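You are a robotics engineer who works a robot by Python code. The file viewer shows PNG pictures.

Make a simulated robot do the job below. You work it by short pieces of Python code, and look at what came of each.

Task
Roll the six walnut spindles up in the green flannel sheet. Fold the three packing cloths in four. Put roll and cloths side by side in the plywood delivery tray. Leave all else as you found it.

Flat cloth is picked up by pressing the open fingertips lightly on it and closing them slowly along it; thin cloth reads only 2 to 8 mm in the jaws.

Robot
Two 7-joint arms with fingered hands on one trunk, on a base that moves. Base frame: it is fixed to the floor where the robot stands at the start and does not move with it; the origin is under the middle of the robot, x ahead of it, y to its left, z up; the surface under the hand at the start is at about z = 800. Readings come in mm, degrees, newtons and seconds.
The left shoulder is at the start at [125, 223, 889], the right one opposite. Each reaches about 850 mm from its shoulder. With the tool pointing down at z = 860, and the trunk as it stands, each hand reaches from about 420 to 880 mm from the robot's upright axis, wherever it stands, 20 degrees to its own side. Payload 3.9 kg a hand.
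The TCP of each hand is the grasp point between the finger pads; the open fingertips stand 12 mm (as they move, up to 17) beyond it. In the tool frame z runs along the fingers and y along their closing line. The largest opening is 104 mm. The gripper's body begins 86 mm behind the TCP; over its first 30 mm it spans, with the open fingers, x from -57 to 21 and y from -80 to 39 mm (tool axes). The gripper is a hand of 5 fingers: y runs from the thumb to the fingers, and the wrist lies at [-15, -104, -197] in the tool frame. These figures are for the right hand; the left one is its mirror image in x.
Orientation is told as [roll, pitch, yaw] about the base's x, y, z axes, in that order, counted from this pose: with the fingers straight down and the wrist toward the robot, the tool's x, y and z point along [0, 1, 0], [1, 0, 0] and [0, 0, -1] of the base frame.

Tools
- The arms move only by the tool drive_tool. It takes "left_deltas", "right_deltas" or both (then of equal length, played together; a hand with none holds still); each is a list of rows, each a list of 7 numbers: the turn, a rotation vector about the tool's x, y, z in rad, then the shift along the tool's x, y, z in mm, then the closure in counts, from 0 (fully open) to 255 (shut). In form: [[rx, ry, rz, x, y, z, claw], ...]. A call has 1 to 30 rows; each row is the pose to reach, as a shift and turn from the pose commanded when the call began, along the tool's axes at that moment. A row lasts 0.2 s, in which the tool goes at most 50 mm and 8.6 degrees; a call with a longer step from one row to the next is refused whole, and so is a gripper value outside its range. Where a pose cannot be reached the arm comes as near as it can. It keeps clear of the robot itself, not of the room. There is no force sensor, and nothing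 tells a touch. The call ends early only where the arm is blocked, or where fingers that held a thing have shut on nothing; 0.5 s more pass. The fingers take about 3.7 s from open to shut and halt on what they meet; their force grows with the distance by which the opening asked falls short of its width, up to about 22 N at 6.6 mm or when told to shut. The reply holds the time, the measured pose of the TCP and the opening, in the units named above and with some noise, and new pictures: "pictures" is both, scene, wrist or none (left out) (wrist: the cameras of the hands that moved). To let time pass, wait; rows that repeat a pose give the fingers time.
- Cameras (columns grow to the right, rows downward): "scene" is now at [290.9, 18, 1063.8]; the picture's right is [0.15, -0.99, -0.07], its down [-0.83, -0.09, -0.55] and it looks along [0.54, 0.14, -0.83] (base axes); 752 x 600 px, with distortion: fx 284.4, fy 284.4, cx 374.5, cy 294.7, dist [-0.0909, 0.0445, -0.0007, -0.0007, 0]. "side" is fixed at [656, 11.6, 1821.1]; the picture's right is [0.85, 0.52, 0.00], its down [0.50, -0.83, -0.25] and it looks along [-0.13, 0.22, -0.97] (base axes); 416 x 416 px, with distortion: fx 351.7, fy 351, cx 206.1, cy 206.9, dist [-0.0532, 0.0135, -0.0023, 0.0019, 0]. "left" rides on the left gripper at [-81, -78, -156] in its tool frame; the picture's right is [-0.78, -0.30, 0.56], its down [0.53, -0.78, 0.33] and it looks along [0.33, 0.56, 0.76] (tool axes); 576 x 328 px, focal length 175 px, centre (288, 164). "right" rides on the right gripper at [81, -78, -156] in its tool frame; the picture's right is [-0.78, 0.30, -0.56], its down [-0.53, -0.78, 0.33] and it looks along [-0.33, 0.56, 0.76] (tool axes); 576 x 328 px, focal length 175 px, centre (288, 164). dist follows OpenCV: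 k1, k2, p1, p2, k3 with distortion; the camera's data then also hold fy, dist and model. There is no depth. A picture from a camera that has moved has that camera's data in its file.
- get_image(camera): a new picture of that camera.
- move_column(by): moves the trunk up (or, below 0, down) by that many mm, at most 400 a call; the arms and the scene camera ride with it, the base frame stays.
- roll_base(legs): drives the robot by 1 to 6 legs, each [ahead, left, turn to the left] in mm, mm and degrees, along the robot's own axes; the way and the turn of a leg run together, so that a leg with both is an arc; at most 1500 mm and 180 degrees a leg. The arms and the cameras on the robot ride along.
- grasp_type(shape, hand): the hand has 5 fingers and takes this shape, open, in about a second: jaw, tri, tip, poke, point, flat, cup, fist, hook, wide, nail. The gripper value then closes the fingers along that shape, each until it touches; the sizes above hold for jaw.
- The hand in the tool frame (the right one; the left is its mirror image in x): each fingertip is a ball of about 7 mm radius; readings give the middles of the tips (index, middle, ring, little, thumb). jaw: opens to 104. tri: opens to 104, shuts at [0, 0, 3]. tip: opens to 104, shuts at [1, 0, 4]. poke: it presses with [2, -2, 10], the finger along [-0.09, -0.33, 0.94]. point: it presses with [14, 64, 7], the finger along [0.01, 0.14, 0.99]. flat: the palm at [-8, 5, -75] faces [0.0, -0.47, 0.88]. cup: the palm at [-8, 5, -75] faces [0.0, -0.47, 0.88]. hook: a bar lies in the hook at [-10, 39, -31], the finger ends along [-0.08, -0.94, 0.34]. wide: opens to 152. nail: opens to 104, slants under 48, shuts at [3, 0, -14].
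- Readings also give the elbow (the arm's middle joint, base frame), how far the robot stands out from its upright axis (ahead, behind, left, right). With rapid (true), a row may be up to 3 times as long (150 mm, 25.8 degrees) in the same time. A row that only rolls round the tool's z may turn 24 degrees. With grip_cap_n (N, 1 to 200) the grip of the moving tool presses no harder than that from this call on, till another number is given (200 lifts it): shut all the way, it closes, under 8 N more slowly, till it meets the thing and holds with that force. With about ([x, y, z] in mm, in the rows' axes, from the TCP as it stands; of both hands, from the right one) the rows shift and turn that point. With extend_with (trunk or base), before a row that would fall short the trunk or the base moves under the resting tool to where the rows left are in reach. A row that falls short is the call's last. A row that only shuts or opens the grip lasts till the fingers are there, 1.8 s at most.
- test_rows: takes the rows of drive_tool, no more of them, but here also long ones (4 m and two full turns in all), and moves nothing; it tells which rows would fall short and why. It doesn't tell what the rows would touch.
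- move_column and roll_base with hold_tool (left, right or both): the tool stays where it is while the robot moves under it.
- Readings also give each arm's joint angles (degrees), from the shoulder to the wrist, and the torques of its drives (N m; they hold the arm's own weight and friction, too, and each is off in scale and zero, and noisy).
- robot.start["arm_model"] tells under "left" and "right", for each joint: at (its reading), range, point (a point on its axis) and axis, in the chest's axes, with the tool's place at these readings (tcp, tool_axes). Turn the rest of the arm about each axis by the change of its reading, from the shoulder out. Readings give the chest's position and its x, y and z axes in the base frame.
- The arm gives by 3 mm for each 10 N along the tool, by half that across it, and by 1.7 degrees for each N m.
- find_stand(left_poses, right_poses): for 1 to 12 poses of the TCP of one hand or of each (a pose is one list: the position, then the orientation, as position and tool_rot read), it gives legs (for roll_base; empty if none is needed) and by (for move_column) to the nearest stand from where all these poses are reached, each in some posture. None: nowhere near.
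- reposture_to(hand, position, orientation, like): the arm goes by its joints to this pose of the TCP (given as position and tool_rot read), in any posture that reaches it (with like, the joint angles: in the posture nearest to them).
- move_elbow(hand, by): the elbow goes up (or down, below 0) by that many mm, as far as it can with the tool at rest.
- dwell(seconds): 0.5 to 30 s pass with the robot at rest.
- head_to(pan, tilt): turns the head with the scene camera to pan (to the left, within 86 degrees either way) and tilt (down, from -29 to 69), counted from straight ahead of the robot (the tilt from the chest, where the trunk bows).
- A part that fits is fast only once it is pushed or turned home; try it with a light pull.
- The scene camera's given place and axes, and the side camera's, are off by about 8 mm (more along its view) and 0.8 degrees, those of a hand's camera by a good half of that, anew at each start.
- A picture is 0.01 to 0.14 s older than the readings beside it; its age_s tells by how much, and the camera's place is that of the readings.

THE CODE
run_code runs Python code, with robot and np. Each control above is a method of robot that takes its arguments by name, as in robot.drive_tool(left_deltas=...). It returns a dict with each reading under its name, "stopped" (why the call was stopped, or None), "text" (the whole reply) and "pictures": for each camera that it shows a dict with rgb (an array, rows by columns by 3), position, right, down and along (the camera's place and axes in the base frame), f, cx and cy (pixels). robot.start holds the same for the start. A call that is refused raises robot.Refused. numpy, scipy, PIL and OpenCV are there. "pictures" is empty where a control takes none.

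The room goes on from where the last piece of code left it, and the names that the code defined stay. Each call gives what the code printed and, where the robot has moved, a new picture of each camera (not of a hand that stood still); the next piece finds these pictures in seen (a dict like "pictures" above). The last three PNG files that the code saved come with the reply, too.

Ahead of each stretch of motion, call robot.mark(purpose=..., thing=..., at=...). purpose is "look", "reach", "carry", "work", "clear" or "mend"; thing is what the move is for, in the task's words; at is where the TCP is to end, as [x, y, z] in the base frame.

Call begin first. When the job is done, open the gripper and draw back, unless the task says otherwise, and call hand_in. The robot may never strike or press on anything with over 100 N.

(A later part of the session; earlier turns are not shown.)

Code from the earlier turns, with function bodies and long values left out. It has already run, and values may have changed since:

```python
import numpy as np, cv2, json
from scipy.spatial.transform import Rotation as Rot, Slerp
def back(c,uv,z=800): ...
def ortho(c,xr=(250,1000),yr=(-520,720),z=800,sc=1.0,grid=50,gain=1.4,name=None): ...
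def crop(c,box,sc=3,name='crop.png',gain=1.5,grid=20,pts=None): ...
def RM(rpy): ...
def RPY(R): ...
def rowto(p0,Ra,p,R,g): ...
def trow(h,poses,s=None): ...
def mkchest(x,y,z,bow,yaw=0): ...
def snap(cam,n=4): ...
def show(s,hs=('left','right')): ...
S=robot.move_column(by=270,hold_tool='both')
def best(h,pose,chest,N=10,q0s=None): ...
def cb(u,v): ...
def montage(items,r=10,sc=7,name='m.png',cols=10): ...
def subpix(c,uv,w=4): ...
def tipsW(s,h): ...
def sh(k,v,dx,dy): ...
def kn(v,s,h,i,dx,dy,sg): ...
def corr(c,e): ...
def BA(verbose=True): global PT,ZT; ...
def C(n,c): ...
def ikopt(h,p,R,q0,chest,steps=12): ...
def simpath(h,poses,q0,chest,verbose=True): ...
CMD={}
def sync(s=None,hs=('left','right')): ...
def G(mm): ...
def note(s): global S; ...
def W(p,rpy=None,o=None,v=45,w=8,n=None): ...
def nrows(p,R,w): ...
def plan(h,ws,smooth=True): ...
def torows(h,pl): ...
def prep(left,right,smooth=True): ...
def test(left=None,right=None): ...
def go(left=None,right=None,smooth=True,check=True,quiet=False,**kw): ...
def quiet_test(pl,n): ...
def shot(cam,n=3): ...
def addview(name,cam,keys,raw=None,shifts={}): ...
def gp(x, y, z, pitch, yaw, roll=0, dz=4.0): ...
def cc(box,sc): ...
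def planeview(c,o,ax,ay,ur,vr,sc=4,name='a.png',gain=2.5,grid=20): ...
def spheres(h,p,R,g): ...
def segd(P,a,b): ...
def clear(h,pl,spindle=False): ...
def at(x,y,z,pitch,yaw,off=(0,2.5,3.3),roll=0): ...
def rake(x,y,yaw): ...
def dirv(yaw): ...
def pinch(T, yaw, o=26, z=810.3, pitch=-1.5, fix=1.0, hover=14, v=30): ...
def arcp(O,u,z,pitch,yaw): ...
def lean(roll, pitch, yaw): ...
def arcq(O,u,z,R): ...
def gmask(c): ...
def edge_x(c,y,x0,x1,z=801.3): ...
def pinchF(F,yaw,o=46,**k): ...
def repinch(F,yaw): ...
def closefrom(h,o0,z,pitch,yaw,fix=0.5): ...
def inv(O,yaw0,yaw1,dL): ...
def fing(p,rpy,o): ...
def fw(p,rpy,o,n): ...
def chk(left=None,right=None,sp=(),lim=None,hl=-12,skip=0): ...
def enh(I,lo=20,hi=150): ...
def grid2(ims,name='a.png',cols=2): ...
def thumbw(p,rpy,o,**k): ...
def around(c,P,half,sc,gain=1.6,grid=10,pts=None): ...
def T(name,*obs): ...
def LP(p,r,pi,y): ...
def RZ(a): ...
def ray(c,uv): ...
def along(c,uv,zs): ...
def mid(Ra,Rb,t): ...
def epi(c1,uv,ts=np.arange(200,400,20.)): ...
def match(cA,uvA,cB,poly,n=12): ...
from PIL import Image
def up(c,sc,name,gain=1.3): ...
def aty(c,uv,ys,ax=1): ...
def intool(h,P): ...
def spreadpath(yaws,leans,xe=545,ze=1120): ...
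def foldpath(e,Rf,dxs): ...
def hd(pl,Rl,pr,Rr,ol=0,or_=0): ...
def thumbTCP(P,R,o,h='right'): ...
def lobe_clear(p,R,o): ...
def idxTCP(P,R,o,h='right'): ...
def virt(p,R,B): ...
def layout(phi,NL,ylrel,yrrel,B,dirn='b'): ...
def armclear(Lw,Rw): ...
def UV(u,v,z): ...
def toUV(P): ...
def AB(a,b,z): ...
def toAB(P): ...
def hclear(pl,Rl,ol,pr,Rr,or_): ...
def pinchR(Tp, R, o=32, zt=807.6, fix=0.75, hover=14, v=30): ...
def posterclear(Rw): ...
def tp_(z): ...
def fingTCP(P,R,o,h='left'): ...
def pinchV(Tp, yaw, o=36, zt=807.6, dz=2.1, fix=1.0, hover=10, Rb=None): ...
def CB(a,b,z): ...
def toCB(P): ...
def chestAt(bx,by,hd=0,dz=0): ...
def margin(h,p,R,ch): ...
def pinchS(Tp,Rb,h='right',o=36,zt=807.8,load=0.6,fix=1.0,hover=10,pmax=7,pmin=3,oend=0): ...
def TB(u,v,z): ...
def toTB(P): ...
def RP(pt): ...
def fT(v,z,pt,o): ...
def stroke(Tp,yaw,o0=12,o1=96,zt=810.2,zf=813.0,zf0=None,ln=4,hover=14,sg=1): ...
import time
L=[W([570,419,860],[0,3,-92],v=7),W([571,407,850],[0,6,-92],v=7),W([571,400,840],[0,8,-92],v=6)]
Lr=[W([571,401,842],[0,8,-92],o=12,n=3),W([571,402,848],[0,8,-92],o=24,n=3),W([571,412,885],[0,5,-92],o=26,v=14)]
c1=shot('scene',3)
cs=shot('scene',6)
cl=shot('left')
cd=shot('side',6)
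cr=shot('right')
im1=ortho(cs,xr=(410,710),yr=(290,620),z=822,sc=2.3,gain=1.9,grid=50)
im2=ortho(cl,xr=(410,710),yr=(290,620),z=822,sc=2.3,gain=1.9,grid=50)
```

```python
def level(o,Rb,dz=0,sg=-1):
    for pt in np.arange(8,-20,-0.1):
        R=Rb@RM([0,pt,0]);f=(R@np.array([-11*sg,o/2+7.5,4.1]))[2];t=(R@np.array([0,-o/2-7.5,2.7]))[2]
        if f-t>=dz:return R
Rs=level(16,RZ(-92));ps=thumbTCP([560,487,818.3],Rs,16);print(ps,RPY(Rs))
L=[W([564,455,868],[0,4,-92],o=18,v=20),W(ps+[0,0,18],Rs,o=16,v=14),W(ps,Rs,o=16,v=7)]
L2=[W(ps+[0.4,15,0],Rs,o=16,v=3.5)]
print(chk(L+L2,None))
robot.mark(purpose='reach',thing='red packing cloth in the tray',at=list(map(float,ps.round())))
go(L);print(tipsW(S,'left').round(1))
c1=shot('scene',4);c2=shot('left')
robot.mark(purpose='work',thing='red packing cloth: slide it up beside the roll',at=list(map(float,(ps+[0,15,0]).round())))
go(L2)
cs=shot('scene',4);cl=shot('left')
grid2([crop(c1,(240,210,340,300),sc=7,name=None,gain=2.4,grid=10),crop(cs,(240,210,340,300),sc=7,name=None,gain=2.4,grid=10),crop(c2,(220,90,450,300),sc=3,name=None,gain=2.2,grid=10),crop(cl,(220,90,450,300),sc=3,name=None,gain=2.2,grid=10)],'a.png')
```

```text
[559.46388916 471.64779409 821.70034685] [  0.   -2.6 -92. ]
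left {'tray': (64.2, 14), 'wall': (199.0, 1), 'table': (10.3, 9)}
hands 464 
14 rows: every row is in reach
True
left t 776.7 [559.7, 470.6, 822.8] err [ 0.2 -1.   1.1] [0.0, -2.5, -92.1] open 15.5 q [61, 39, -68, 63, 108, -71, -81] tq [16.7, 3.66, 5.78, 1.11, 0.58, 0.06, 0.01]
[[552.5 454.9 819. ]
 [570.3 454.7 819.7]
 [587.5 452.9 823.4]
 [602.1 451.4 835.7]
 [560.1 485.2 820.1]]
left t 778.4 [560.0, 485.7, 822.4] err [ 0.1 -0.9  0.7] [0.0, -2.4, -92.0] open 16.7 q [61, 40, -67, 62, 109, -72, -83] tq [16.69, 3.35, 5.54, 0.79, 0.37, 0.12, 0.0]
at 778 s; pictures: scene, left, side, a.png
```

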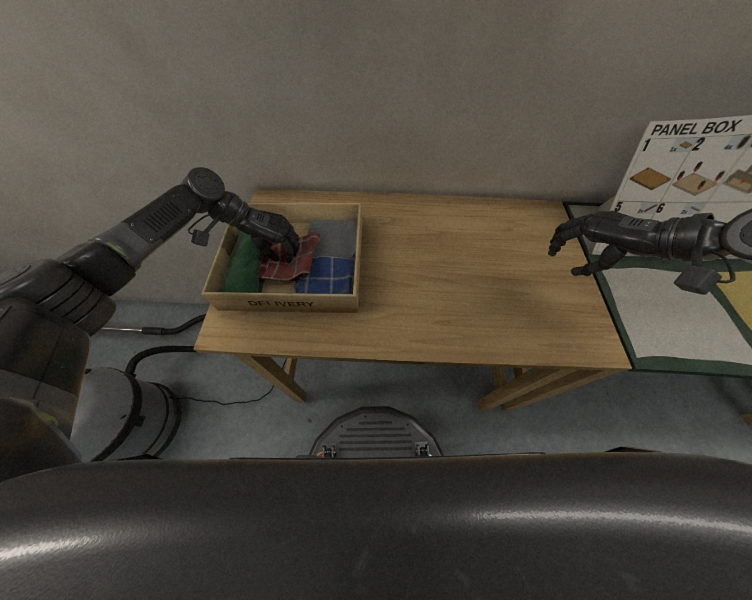

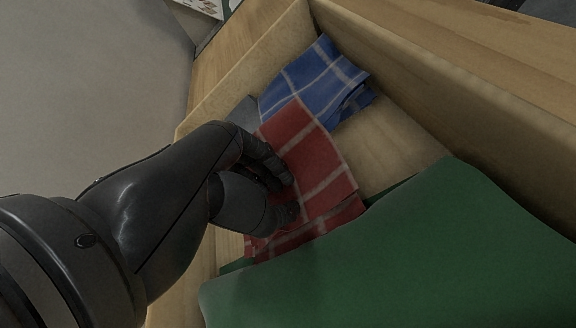

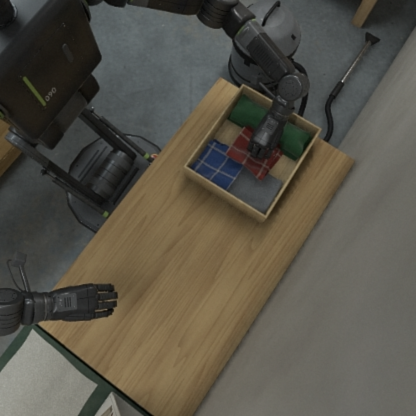

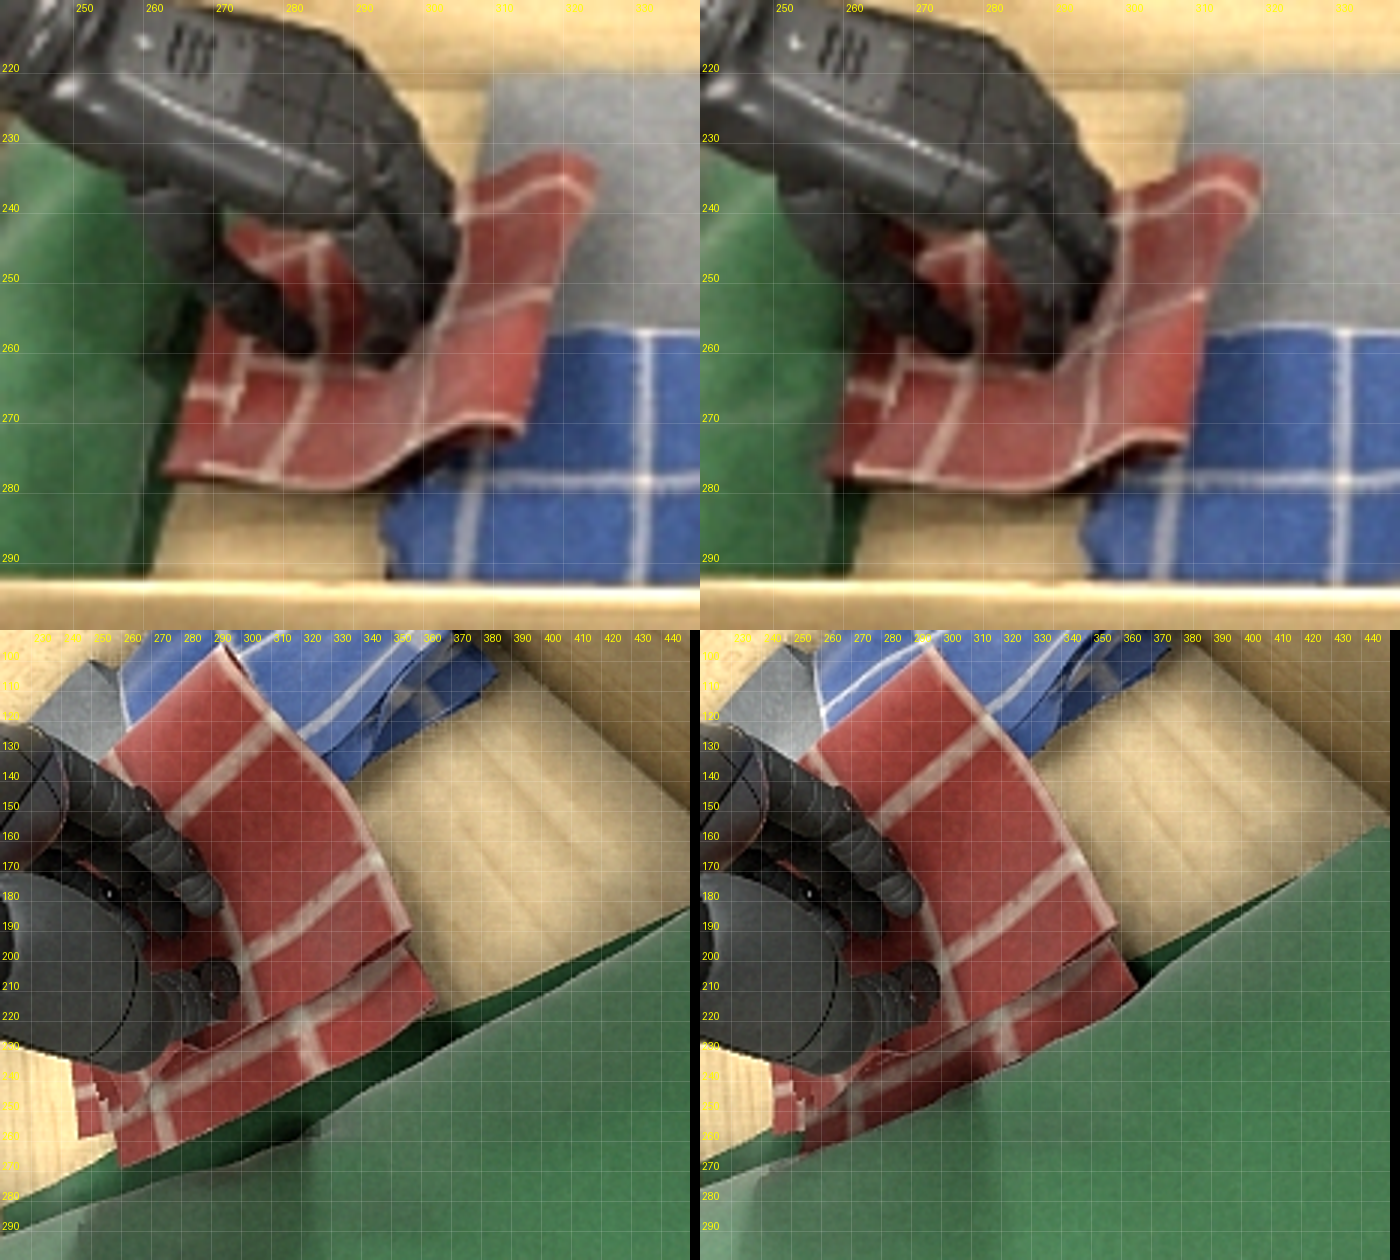

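```python
cr=shot('right');cd=shot('side',6)
grid2([crop(cs,(270,220,340,290),sc=9,name=None,gain=2.4,grid=10),crop(cr,(140,0,230,55),sc=8,name=None,gain=2,grid=10),crop(cd,(215,115,295,190),sc=8,name=None,gain=2.0,grid=10),crop(cl,(240,70,370,170),sc=5.5,name=None,gain=2.2,grid=10)],'a.png')
T('near crease',(cl,(296,94)),(cs,(308.5,272)))
T('near c1',(cl,(314,119)),(cs,(293.5,276)))
T('mid crease',(cl,(258,130)),(cs,(311.5,251.5)))
```

```text
near crease [496.1 404.3 848.7] [0.8, 0.8]
near c1 [494.6 441.  837.6] [0.4, 0.4]
mid crease [557.1 403.9 845.9] [1.5, 1.5]
at 778 s; pictures: a.png
```

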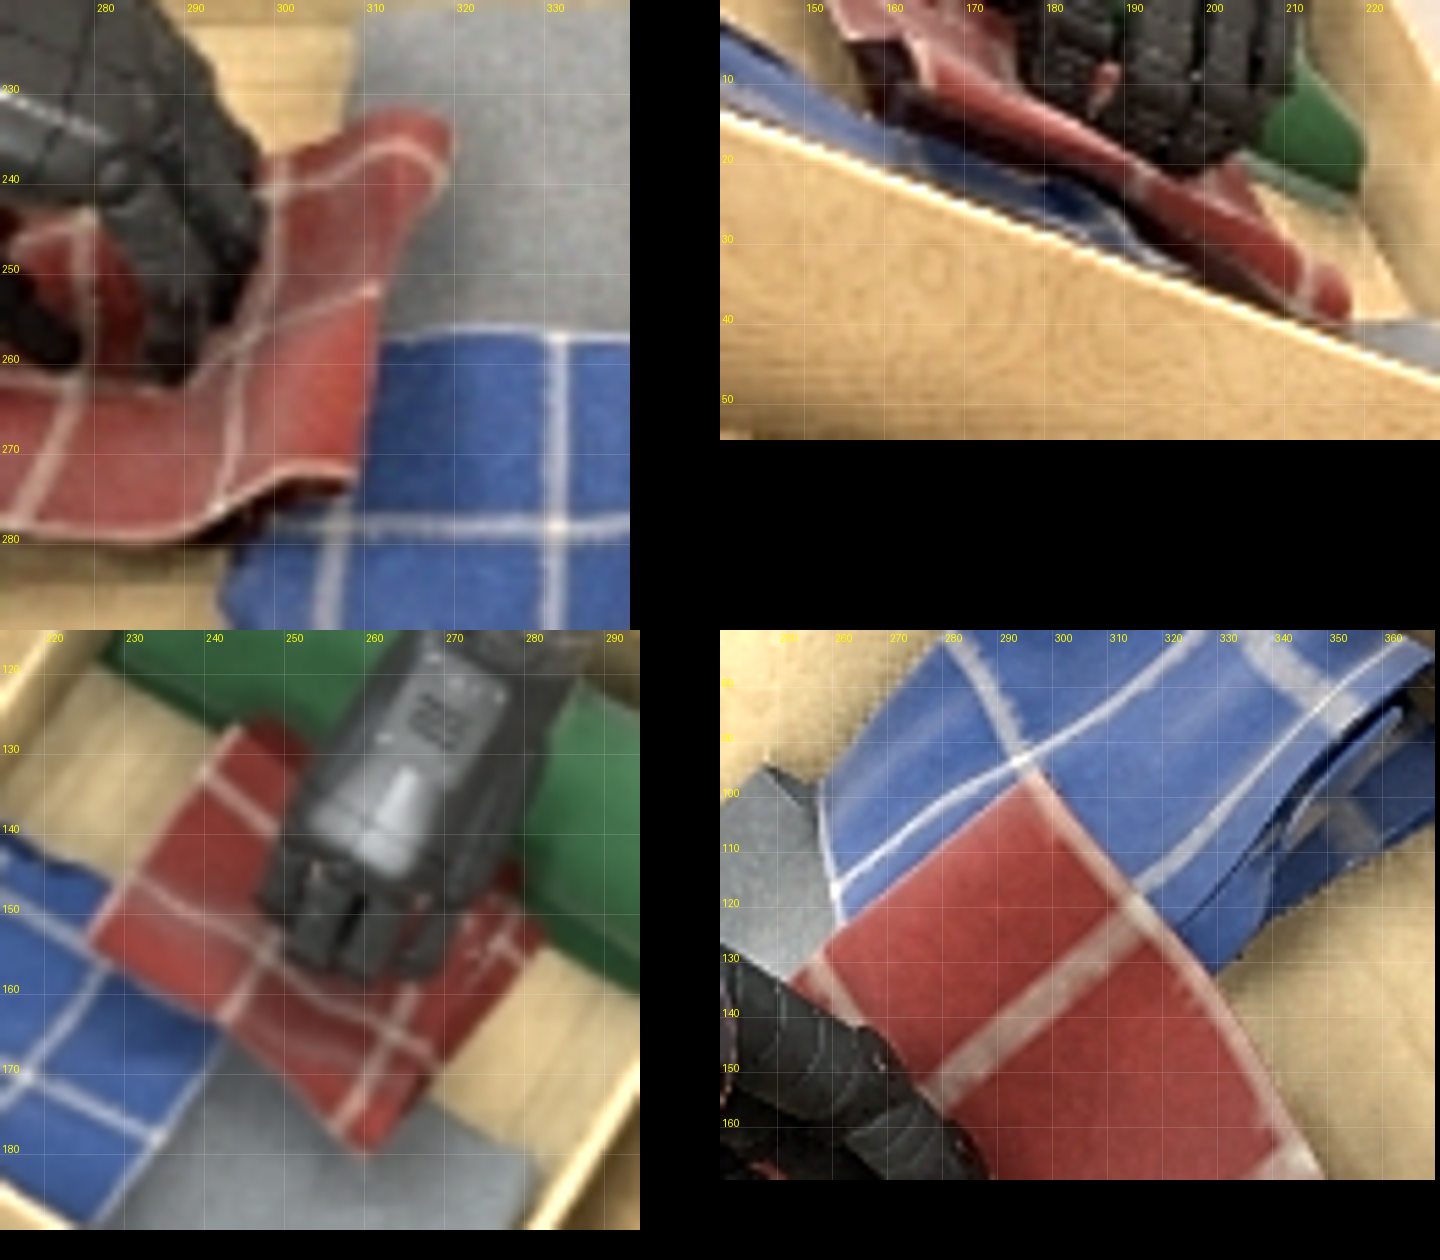

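```python
T('far crease',(cs,(320,233.5)),(cd,(260.5,180)),(cr,(218,37)))
print(back(cl,(244,257),809))
p=CMD['left'][0].copy()
L=[W(p+[22,1,0],Rs,o=16,v=4.5),W(p+[46,2,0],Rs,o=16,v=4.5)]
print(chk(L,None))
robot.mark(purpose='work',thing='red packing cloth: slide it beside the grey',at=list(map(float,(p+[46,2,0]).round())))
go(L)
cs=shot('scene',6);cl=shot('left');cr=shot('right');cd=shot('side',6)
grid2([crop(cs,(245,205,345,295),sc=7,name=None,gain=2.4,grid=10),crop(cr,(150,0,240,55),sc=8,name=None,gain=2,grid=10),crop(cd,(225,120,310,200),sc=8,name=None,gain=2.0,grid=10),crop(cl,(210,80,410,290),sc=3.3,name=None,gain=2.2,grid=10)],'a.png')
```

```text
far crease [625.9 390.6 836.9] [0.9, 1.4, 1.3]
[644.55883067 516.27203311 809.        ]
left {'tray': (33.5, 11), 'wall': (167.4, 11), 'table': (10.3, 1)}
hands 539 
11 rows: every row is in reach
True
left t 781.3 [605.6, 487.1, 822.6] err [-0.3 -1.5  0.9] [-0.1, -2.4, -92.1] open 16.7 q [66, 30, -66, 41, 108, -78, -91] tq [18.44, 2.94, 4.61, 1.52, 0.58, 0.28, 0.04]
at 781 s; pictures: scene, left, side, a.png
```

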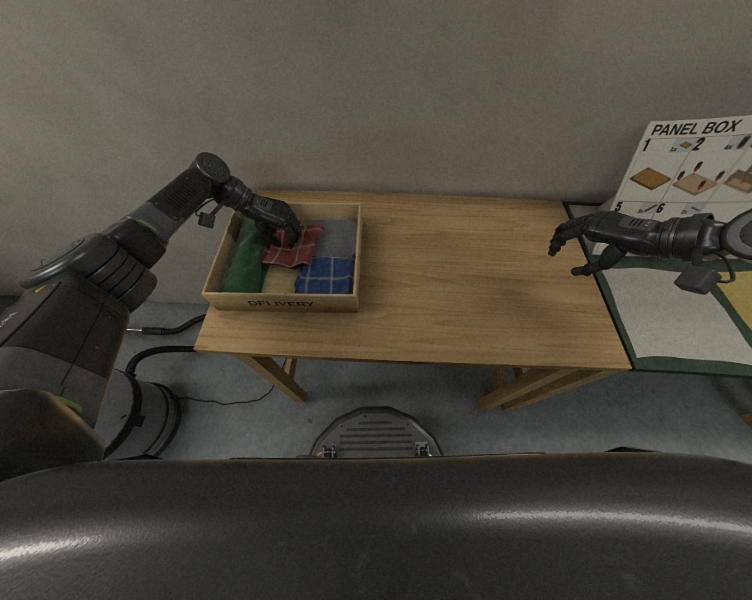

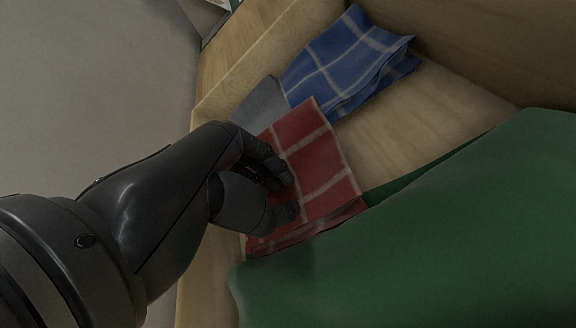

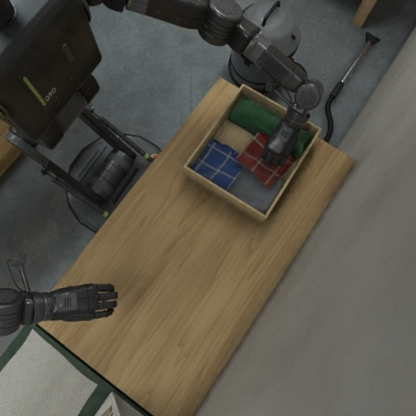

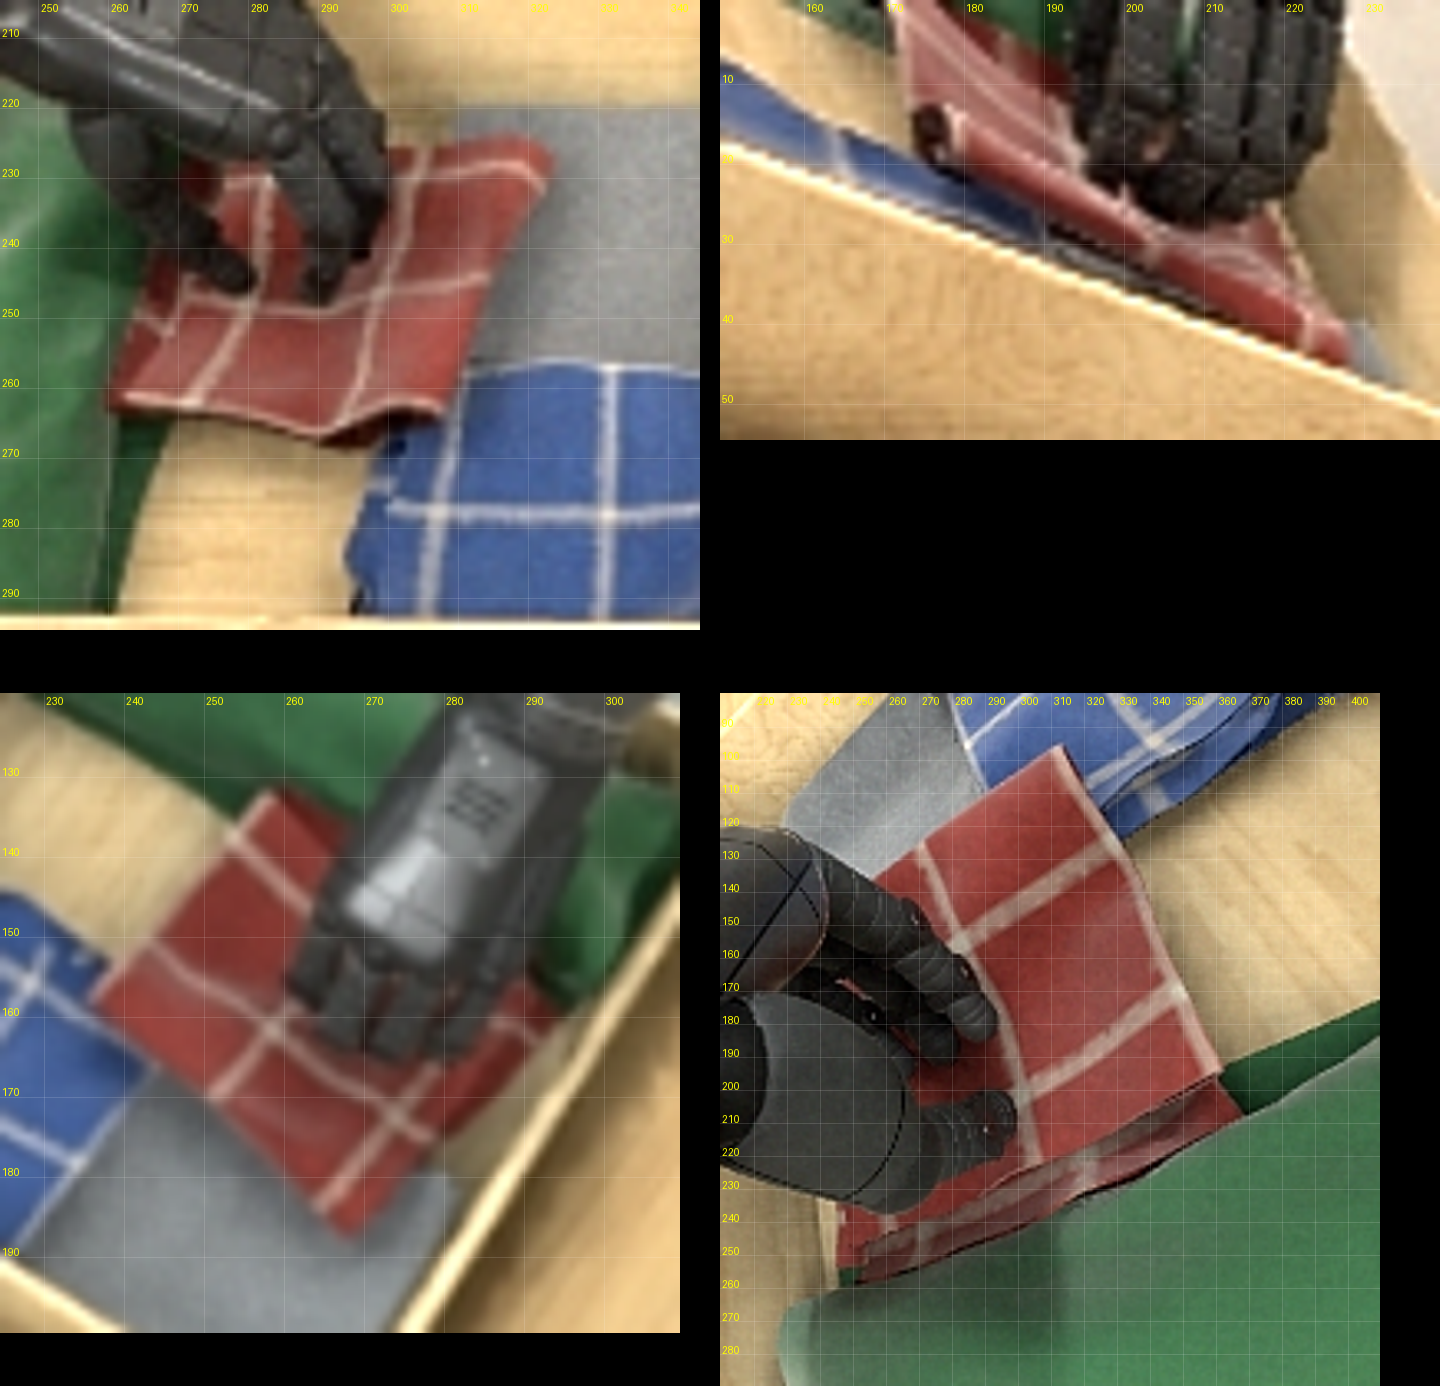

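```python
T('near crease',(cl,(312,95.5)),(cs,(307.5,263)),(cd,(236,158)),(cr,(178,14)))
T('mid crease',(cl,(271,124)),(cs,(314.5,244)),(cd,(251,170)))
T('far crease',(cs,(323.5,226)),(cd,(269,187.5)),(cr,(228,42)))
T('near c1',(cl,(330,124)),(cs,(292.5,265.5)),(cd,(242,151)))
T('near top corner',(cl,(361,194)),(cs,(262,261)),(cd,(258,132)))
T('far c1',(cs,(303,229.5)),(cd,(274,172)))
print(back(cl,(246,254),809),back(cd,(294,160),812))
im1=ortho(cs,xr=(410,710),yr=(290,620),z=822,sc=2.3,gain=1.9,grid=50)
im2=ortho(cd,xr=(410,710),yr=(290,620),z=822,sc=2.3,gain=1.7,grid=50)
grid2([im1,im2],'b.png')
```

```text
near crease [528.7 412.6 840.7] [1.8, 1.1, 2.1, 2.9]
mid crease [587.3 401.6 837.9] [1.7, 1.7, 0.5]
far crease [657.1 385.1 834.4] [2.9, 3.3, 3.3]
near c1 [531.7 449.1 825.7] [1.2, 2.4, 2.4]
near top corner [543.3 526.7 830.8] [1.4, 1.1, 0.8]
far c1 [649.3 438.4 826.4] [0.8, 0.8]
[686.26490697 515.71570702 809.        ] [683.39484175 511.20963323 812.        ]
at 781 s; pictures: b.png
```

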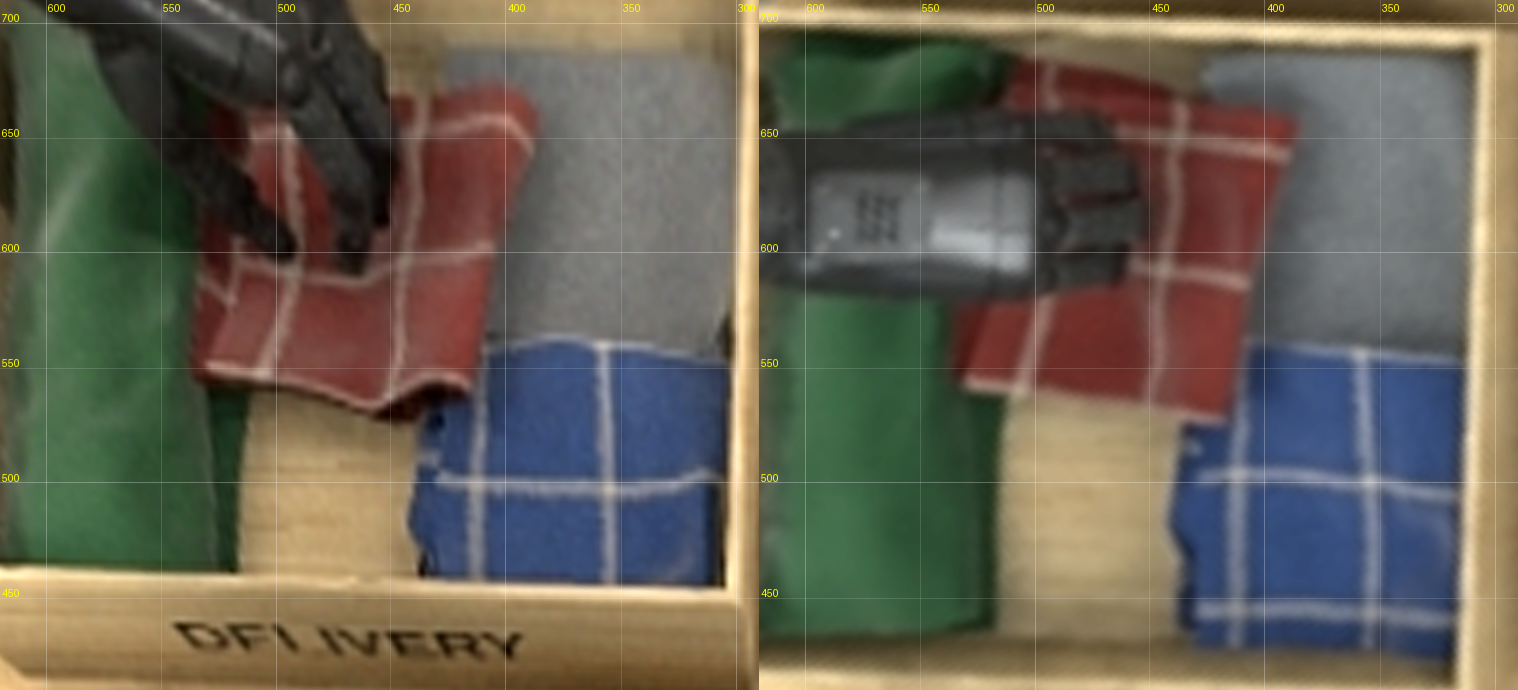

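```python
p=CMD['left'][0].copy();R2=RZ(10)@Rs if False else Rot.from_euler('z',10,degrees=True).as_matrix()@Rs
print(RPY(R2))
L=[W(p+[6,4,0],R2,o=16,v=2,w=1.6)]
print(chk(L,None))
robot.mark(purpose='work',thing='red packing cloth: square it to the tray',at=list(map(float,(p+[6,4,0]).round())))
go(L)
cs=shot('scene',6);cl=shot('left');cr=shot('right');cd=shot('side',6)
im1=ortho(cs,xr=(410,710),yr=(290,620),z=822,sc=2.3,gain=1.9,grid=50)
im2=ortho(cd,xr=(410,710),yr=(290,620),z=822,sc=2.3,gain=1.7,grid=50)
grid2([im1,im2,crop(cr,(150,0,240,55),sc=8,name=None,gain=2,grid=10),crop(cl,(210,80,410,290),sc=3.3,name=None,gain=2.2,grid=10)],'a.png')
```

```text
[  0.   -2.6 -82. ]
left {'tray': (22.5, 7), 'wall': (169.1, 7), 'table': (10.3, 1)}
hands 550 
7 rows: every row is in reach
True
left t 783.2 [612.1, 491.7, 822.7] err [ 0.2 -0.9  1. ] [-0.1, -2.3, -82.1] open 16.6 q [64, 34, -67, 47, 109, -70, -82] tq [17.69, 3.06, 4.71, 0.77, 0.45, 0.29, -0.05]
at 783 s; pictures: scene, left, side, a.png
```

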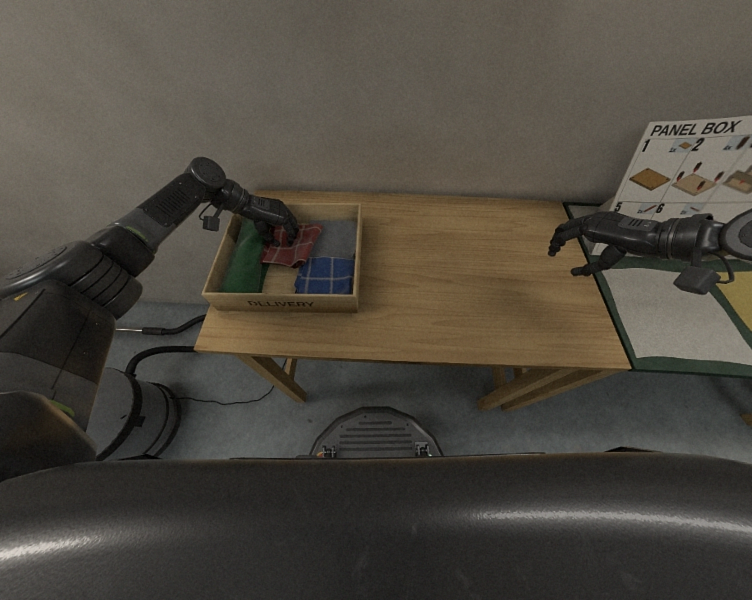

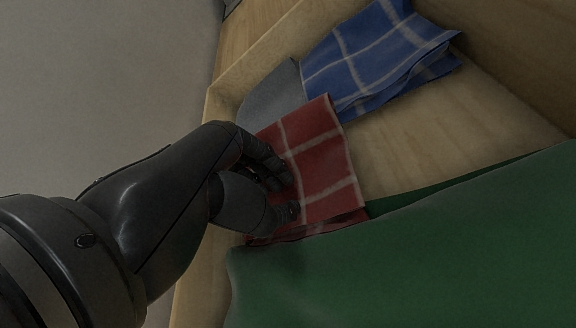

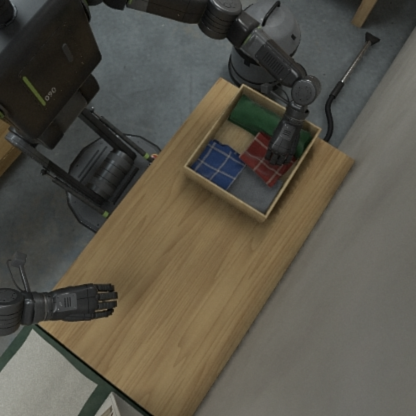

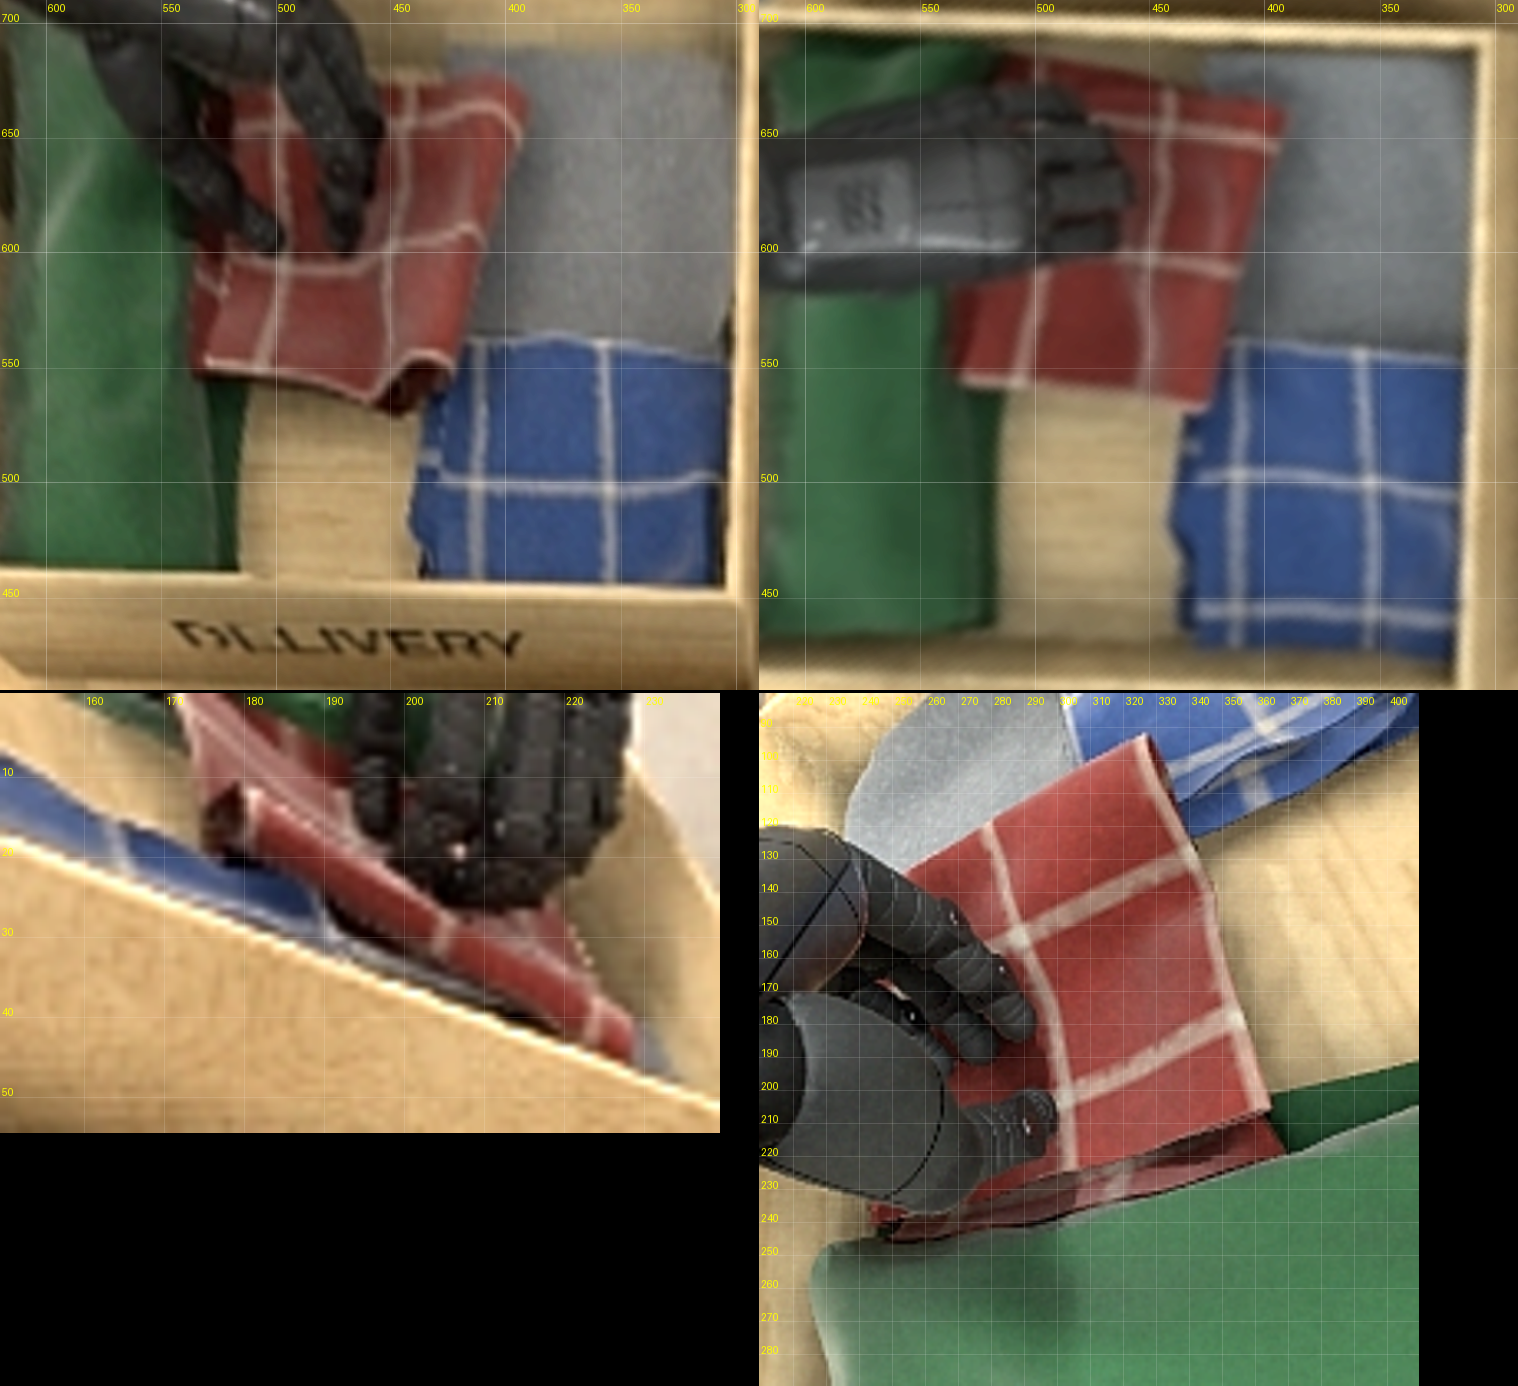

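```python
p=CMD['left'][0].copy()
robot.mark(purpose='clear',thing='red packing cloth in the tray',at=[575,490,935])
L=[W(p+[0,0,16],R2,o=16,v=8),W([598,491,885],[0,-2,-82],o=24,v=20),W([575,490,935],[0,-4,-82],o=36,v=20)]
print(chk(L,None))
go(L)
time.sleep(0.8)
cs=shot('scene',6);cl=shot('left');cr=shot('right');cd=shot('side',6)
grid2([crop(cs,(215,200,360,300),sc=5,name=None,gain=2.2,grid=10),crop(cd,(215,110,315,215),sc=6,name=None,gain=1.8,grid=10),crop(cr,(150,0,240,55),sc=8,name=None,gain=2,grid=10),crop(cl,(230,110,450,328),sc=3.2,name=None,gain=2.2,grid=10)],'a.png')
```

```text
left {'tray': (22.5, 2), 'wall': (169.1, 2), 'table': (14.3, 1)}
hands 525 
8 rows: every row is in reach
True
left t 785.4 [575.3, 489.2, 935.4] err [ 0.3 -0.8  0.4] [0.0, -3.9, -82.0] open 33.3 q [69, 46, -65, 72, 109, -73, -64] tq [17.08, 2.4, 6.84, 0.78, 0.77, 0.33, 0.0]
at 785 s; pictures: scene, left, side, a.png
```

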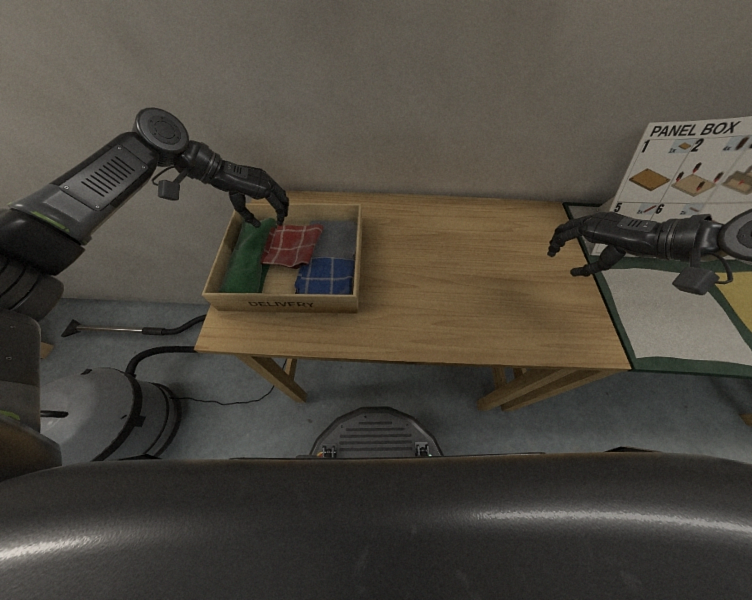

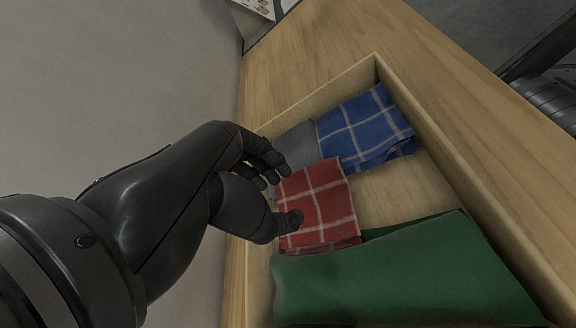

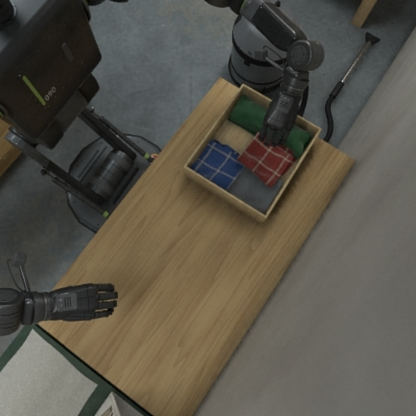

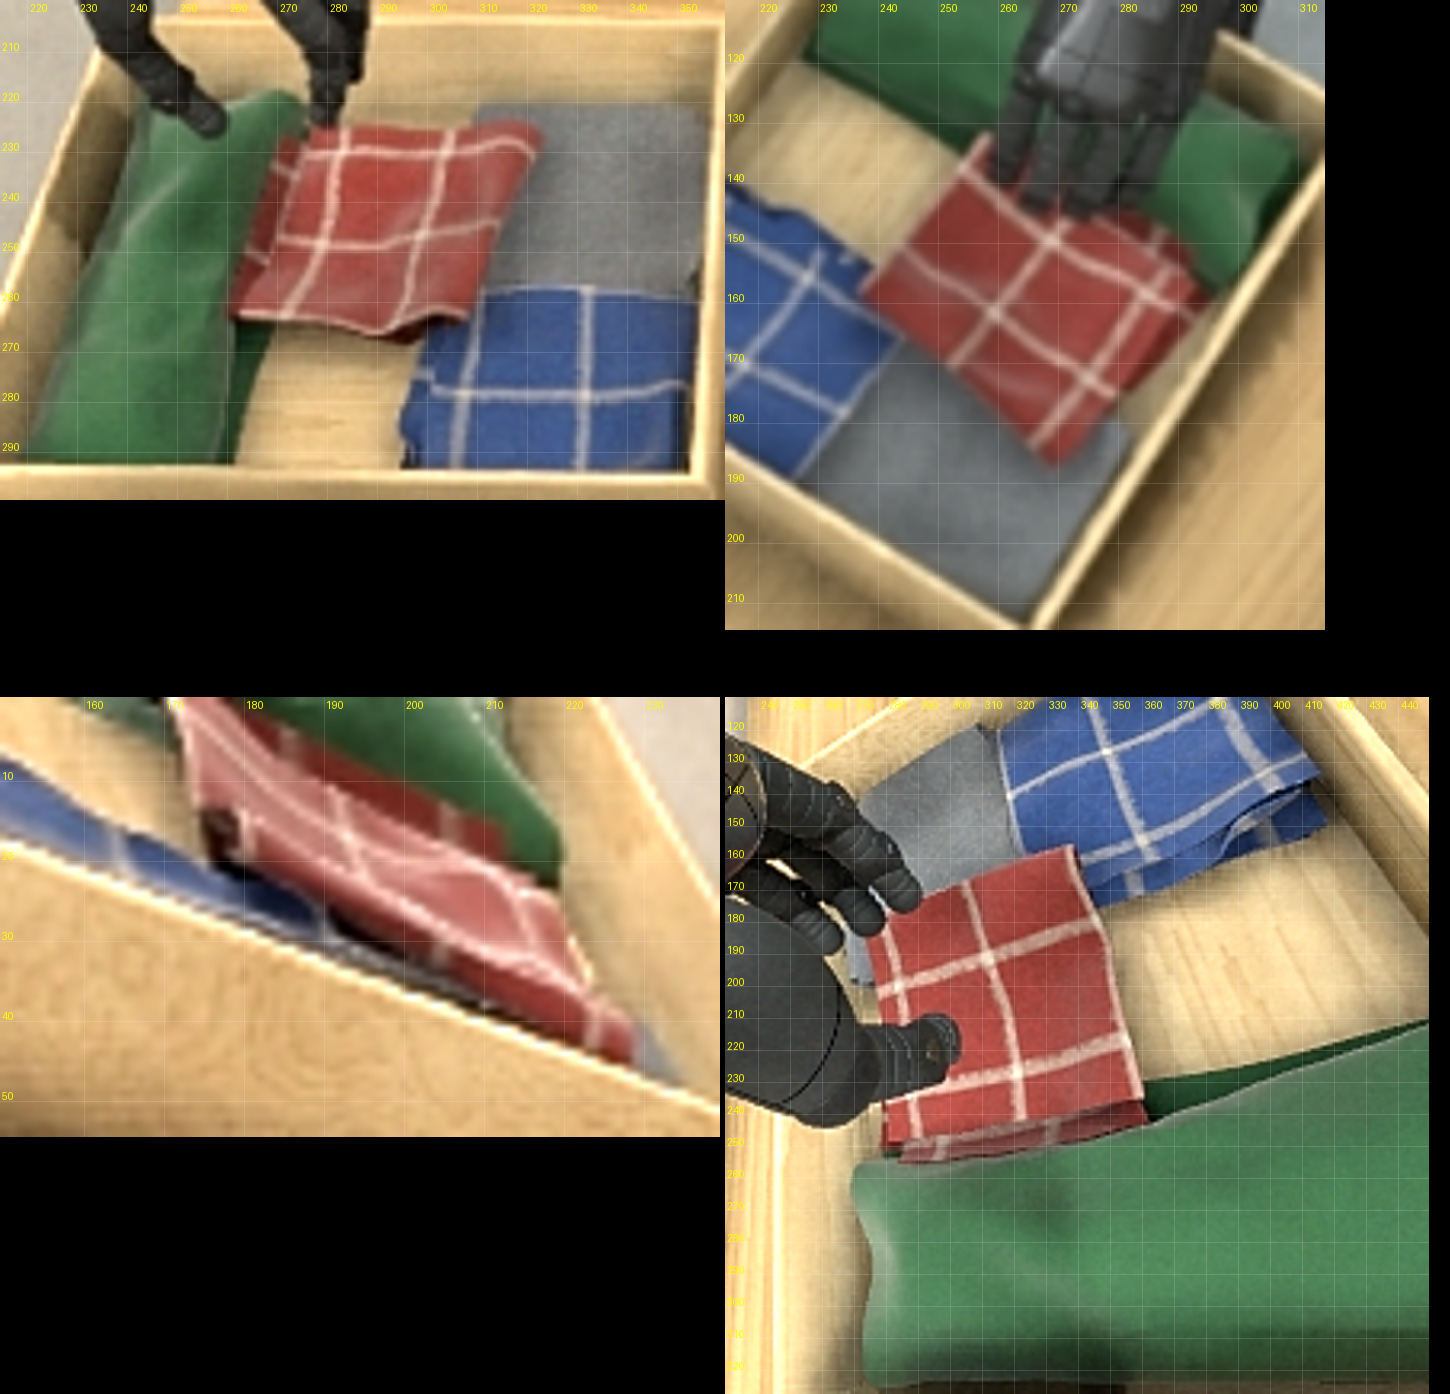

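```python
T('near crease',(cl,(338,156)),(cs,(308,262.5)),(cd,(237,158)),(cr,(179.5,14)))
T('mid crease',(cl,(305.5,167)),(cs,(314.5,244)),(cd,(252,171)))
T('far crease',(cs,(323,226)),(cd,(269.5,187)),(cr,(228,42)))
T('cross',(cl,(313,191)),(cs,(298.5,247)),(cd,(259.5,161.5)))
T('cross2',(cl,(321,227)),(cs,(278.5,248)),(cd,(269,149.5)))
T('near top corner',(cl,(360,235)),(cs,(262,262)),(cd,(258,132)))
st=robot.start['pictures']
a=Image.fromarray(st['side']['rgb']).resize((780,780),Image.BICUBIC);b=Image.fromarray(cd['rgb']).resize((780,780),Image.BICUBIC)
grid2([a,b],'a.png')
Image.fromarray(st['scene']['rgb']).save('b.png')
```

```text
near crease [531.6 413.5 841.3] [2.8, 2.4, 1.7, 3.0]
mid crease [591.7 402.7 834.7] [1.6, 1.9, 0.7]
far crease [658.2 386.9 834.4] [1.9, 2.6, 2.6]
cross [594.3 445.7 822.7] [1.5, 0.9, 0.7]
cross2 [600.1 501.4 812.5] [1.5, 1.5, 0.4]
near top corner [543.4 528.2 828.6] [1.3, 1.3, 1.1]
at 785 s; pictures: a.png, b.png
```

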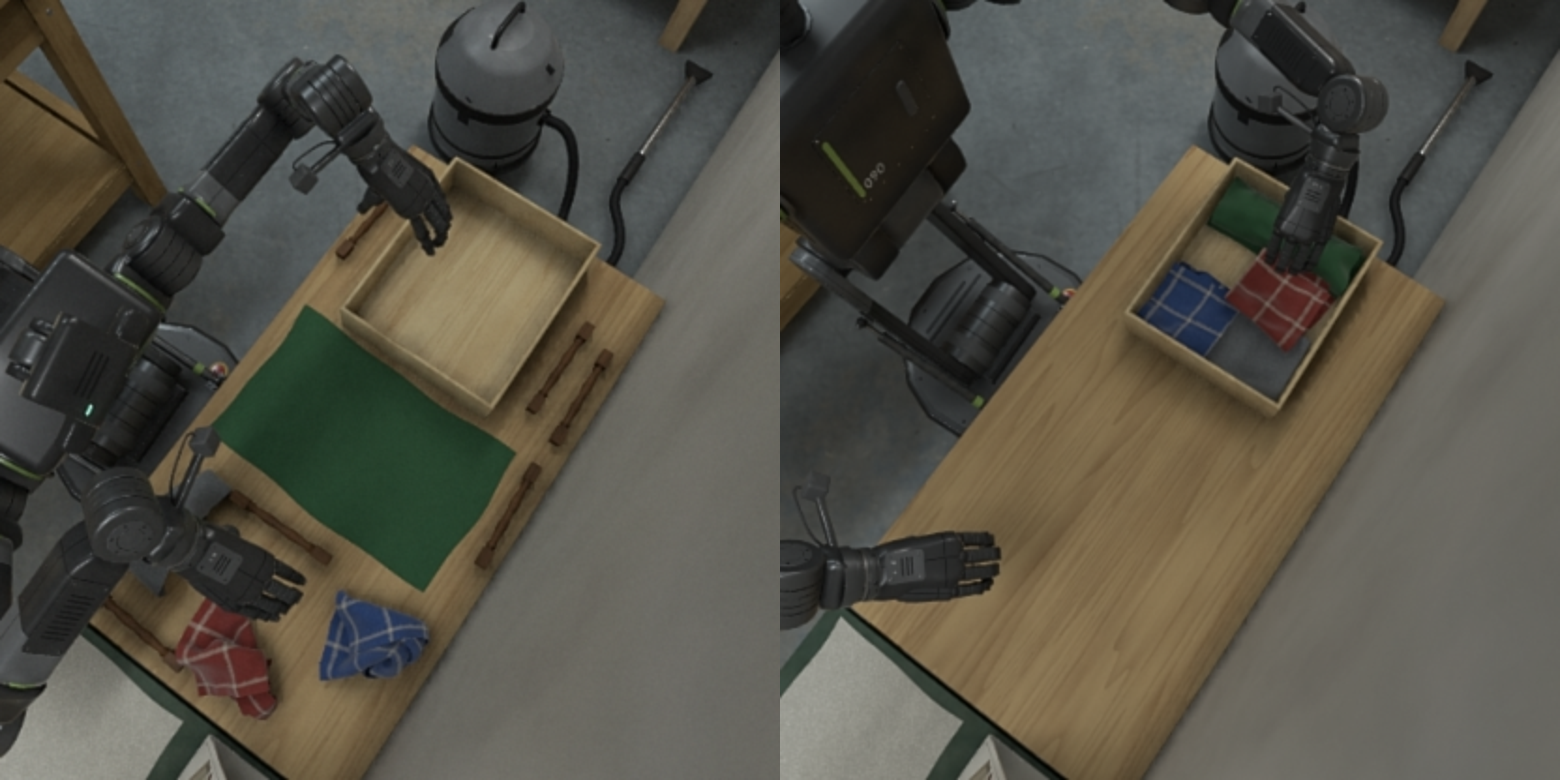

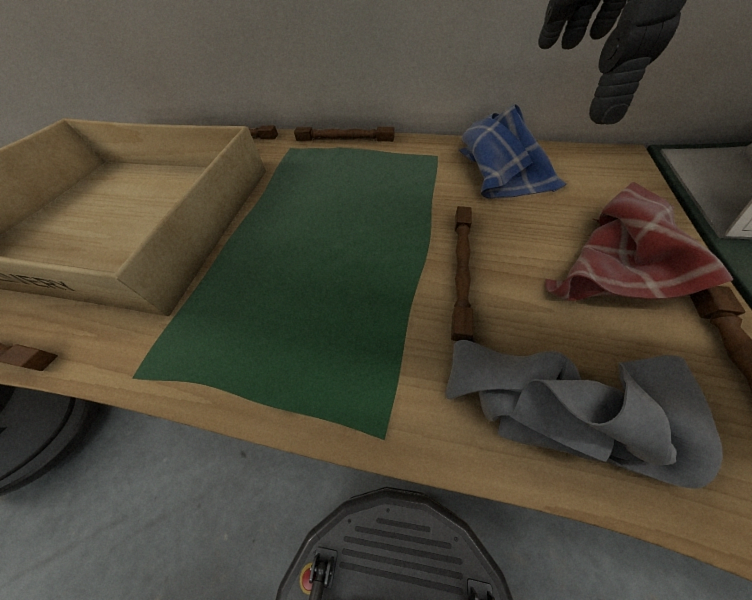

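```python
L=[W([540,495,985],[0,-6,-74],o=60,v=24),W([380,520,1040],[0,-12,-45],o=103.7,v=24)]
Rr=[W([420,-112,975],[0,-12,40],o=60,v=12),W([370,-118,1010],[0,-12,38],o=103.7,v=8)]
print(chk(L,Rr))
robot.mark(purpose='clear',thing='both hands, away from the tray',at=[380,520,1040])
go(L,Rr)
time.sleep(1.5)
cs=shot('scene',6);cd=shot('side',6);cl=shot('left')
im1=ortho(cs,xr=(400,720),yr=(280,640),z=822,sc=2.1,gain=1.9,grid=50)
im2=ortho(cd,xr=(400,720),yr=(280,640),z=822,sc=2.1,gain=1.7,grid=50)
grid2([im1,im2],'a.png')
print(S['left_opening'],S['right_opening'])
```

```text
left {'tray': (101.3, 1), 'wall': (209.2, 1), 'table': (130.3, 1)}
right {'tray': (379.4, 1), 'wall': (304.2, 1), 'table': (145.5, 1)}
hands 518 
11 rows: every row is in reach
True
left t 788.9 [380.3, 519.5, 1040.6] err [ 0.3 -0.5  0.6] [-0.1, -12.1, -45.2] open 95.4 q [64, 97, -61, 136, 101, -40, -9] tq [4.94, 5.06, 6.1, -0.87, 0.1, 1.01, 0.04]
right t 788.9 [369.2, -118.7, 1009.7] err [-0.8 -0.7 -0.3] [-0.1, -12.3, 38.0] open 102.2 q [90, 109, -92, 125, 113, -42, -34] tq [3.69, -0.16, 5.73, -0.33, 0.35, 1.02, -0.1]
95.4 102.2
at 794 s; pictures: scene, right, left, side, a.png
```

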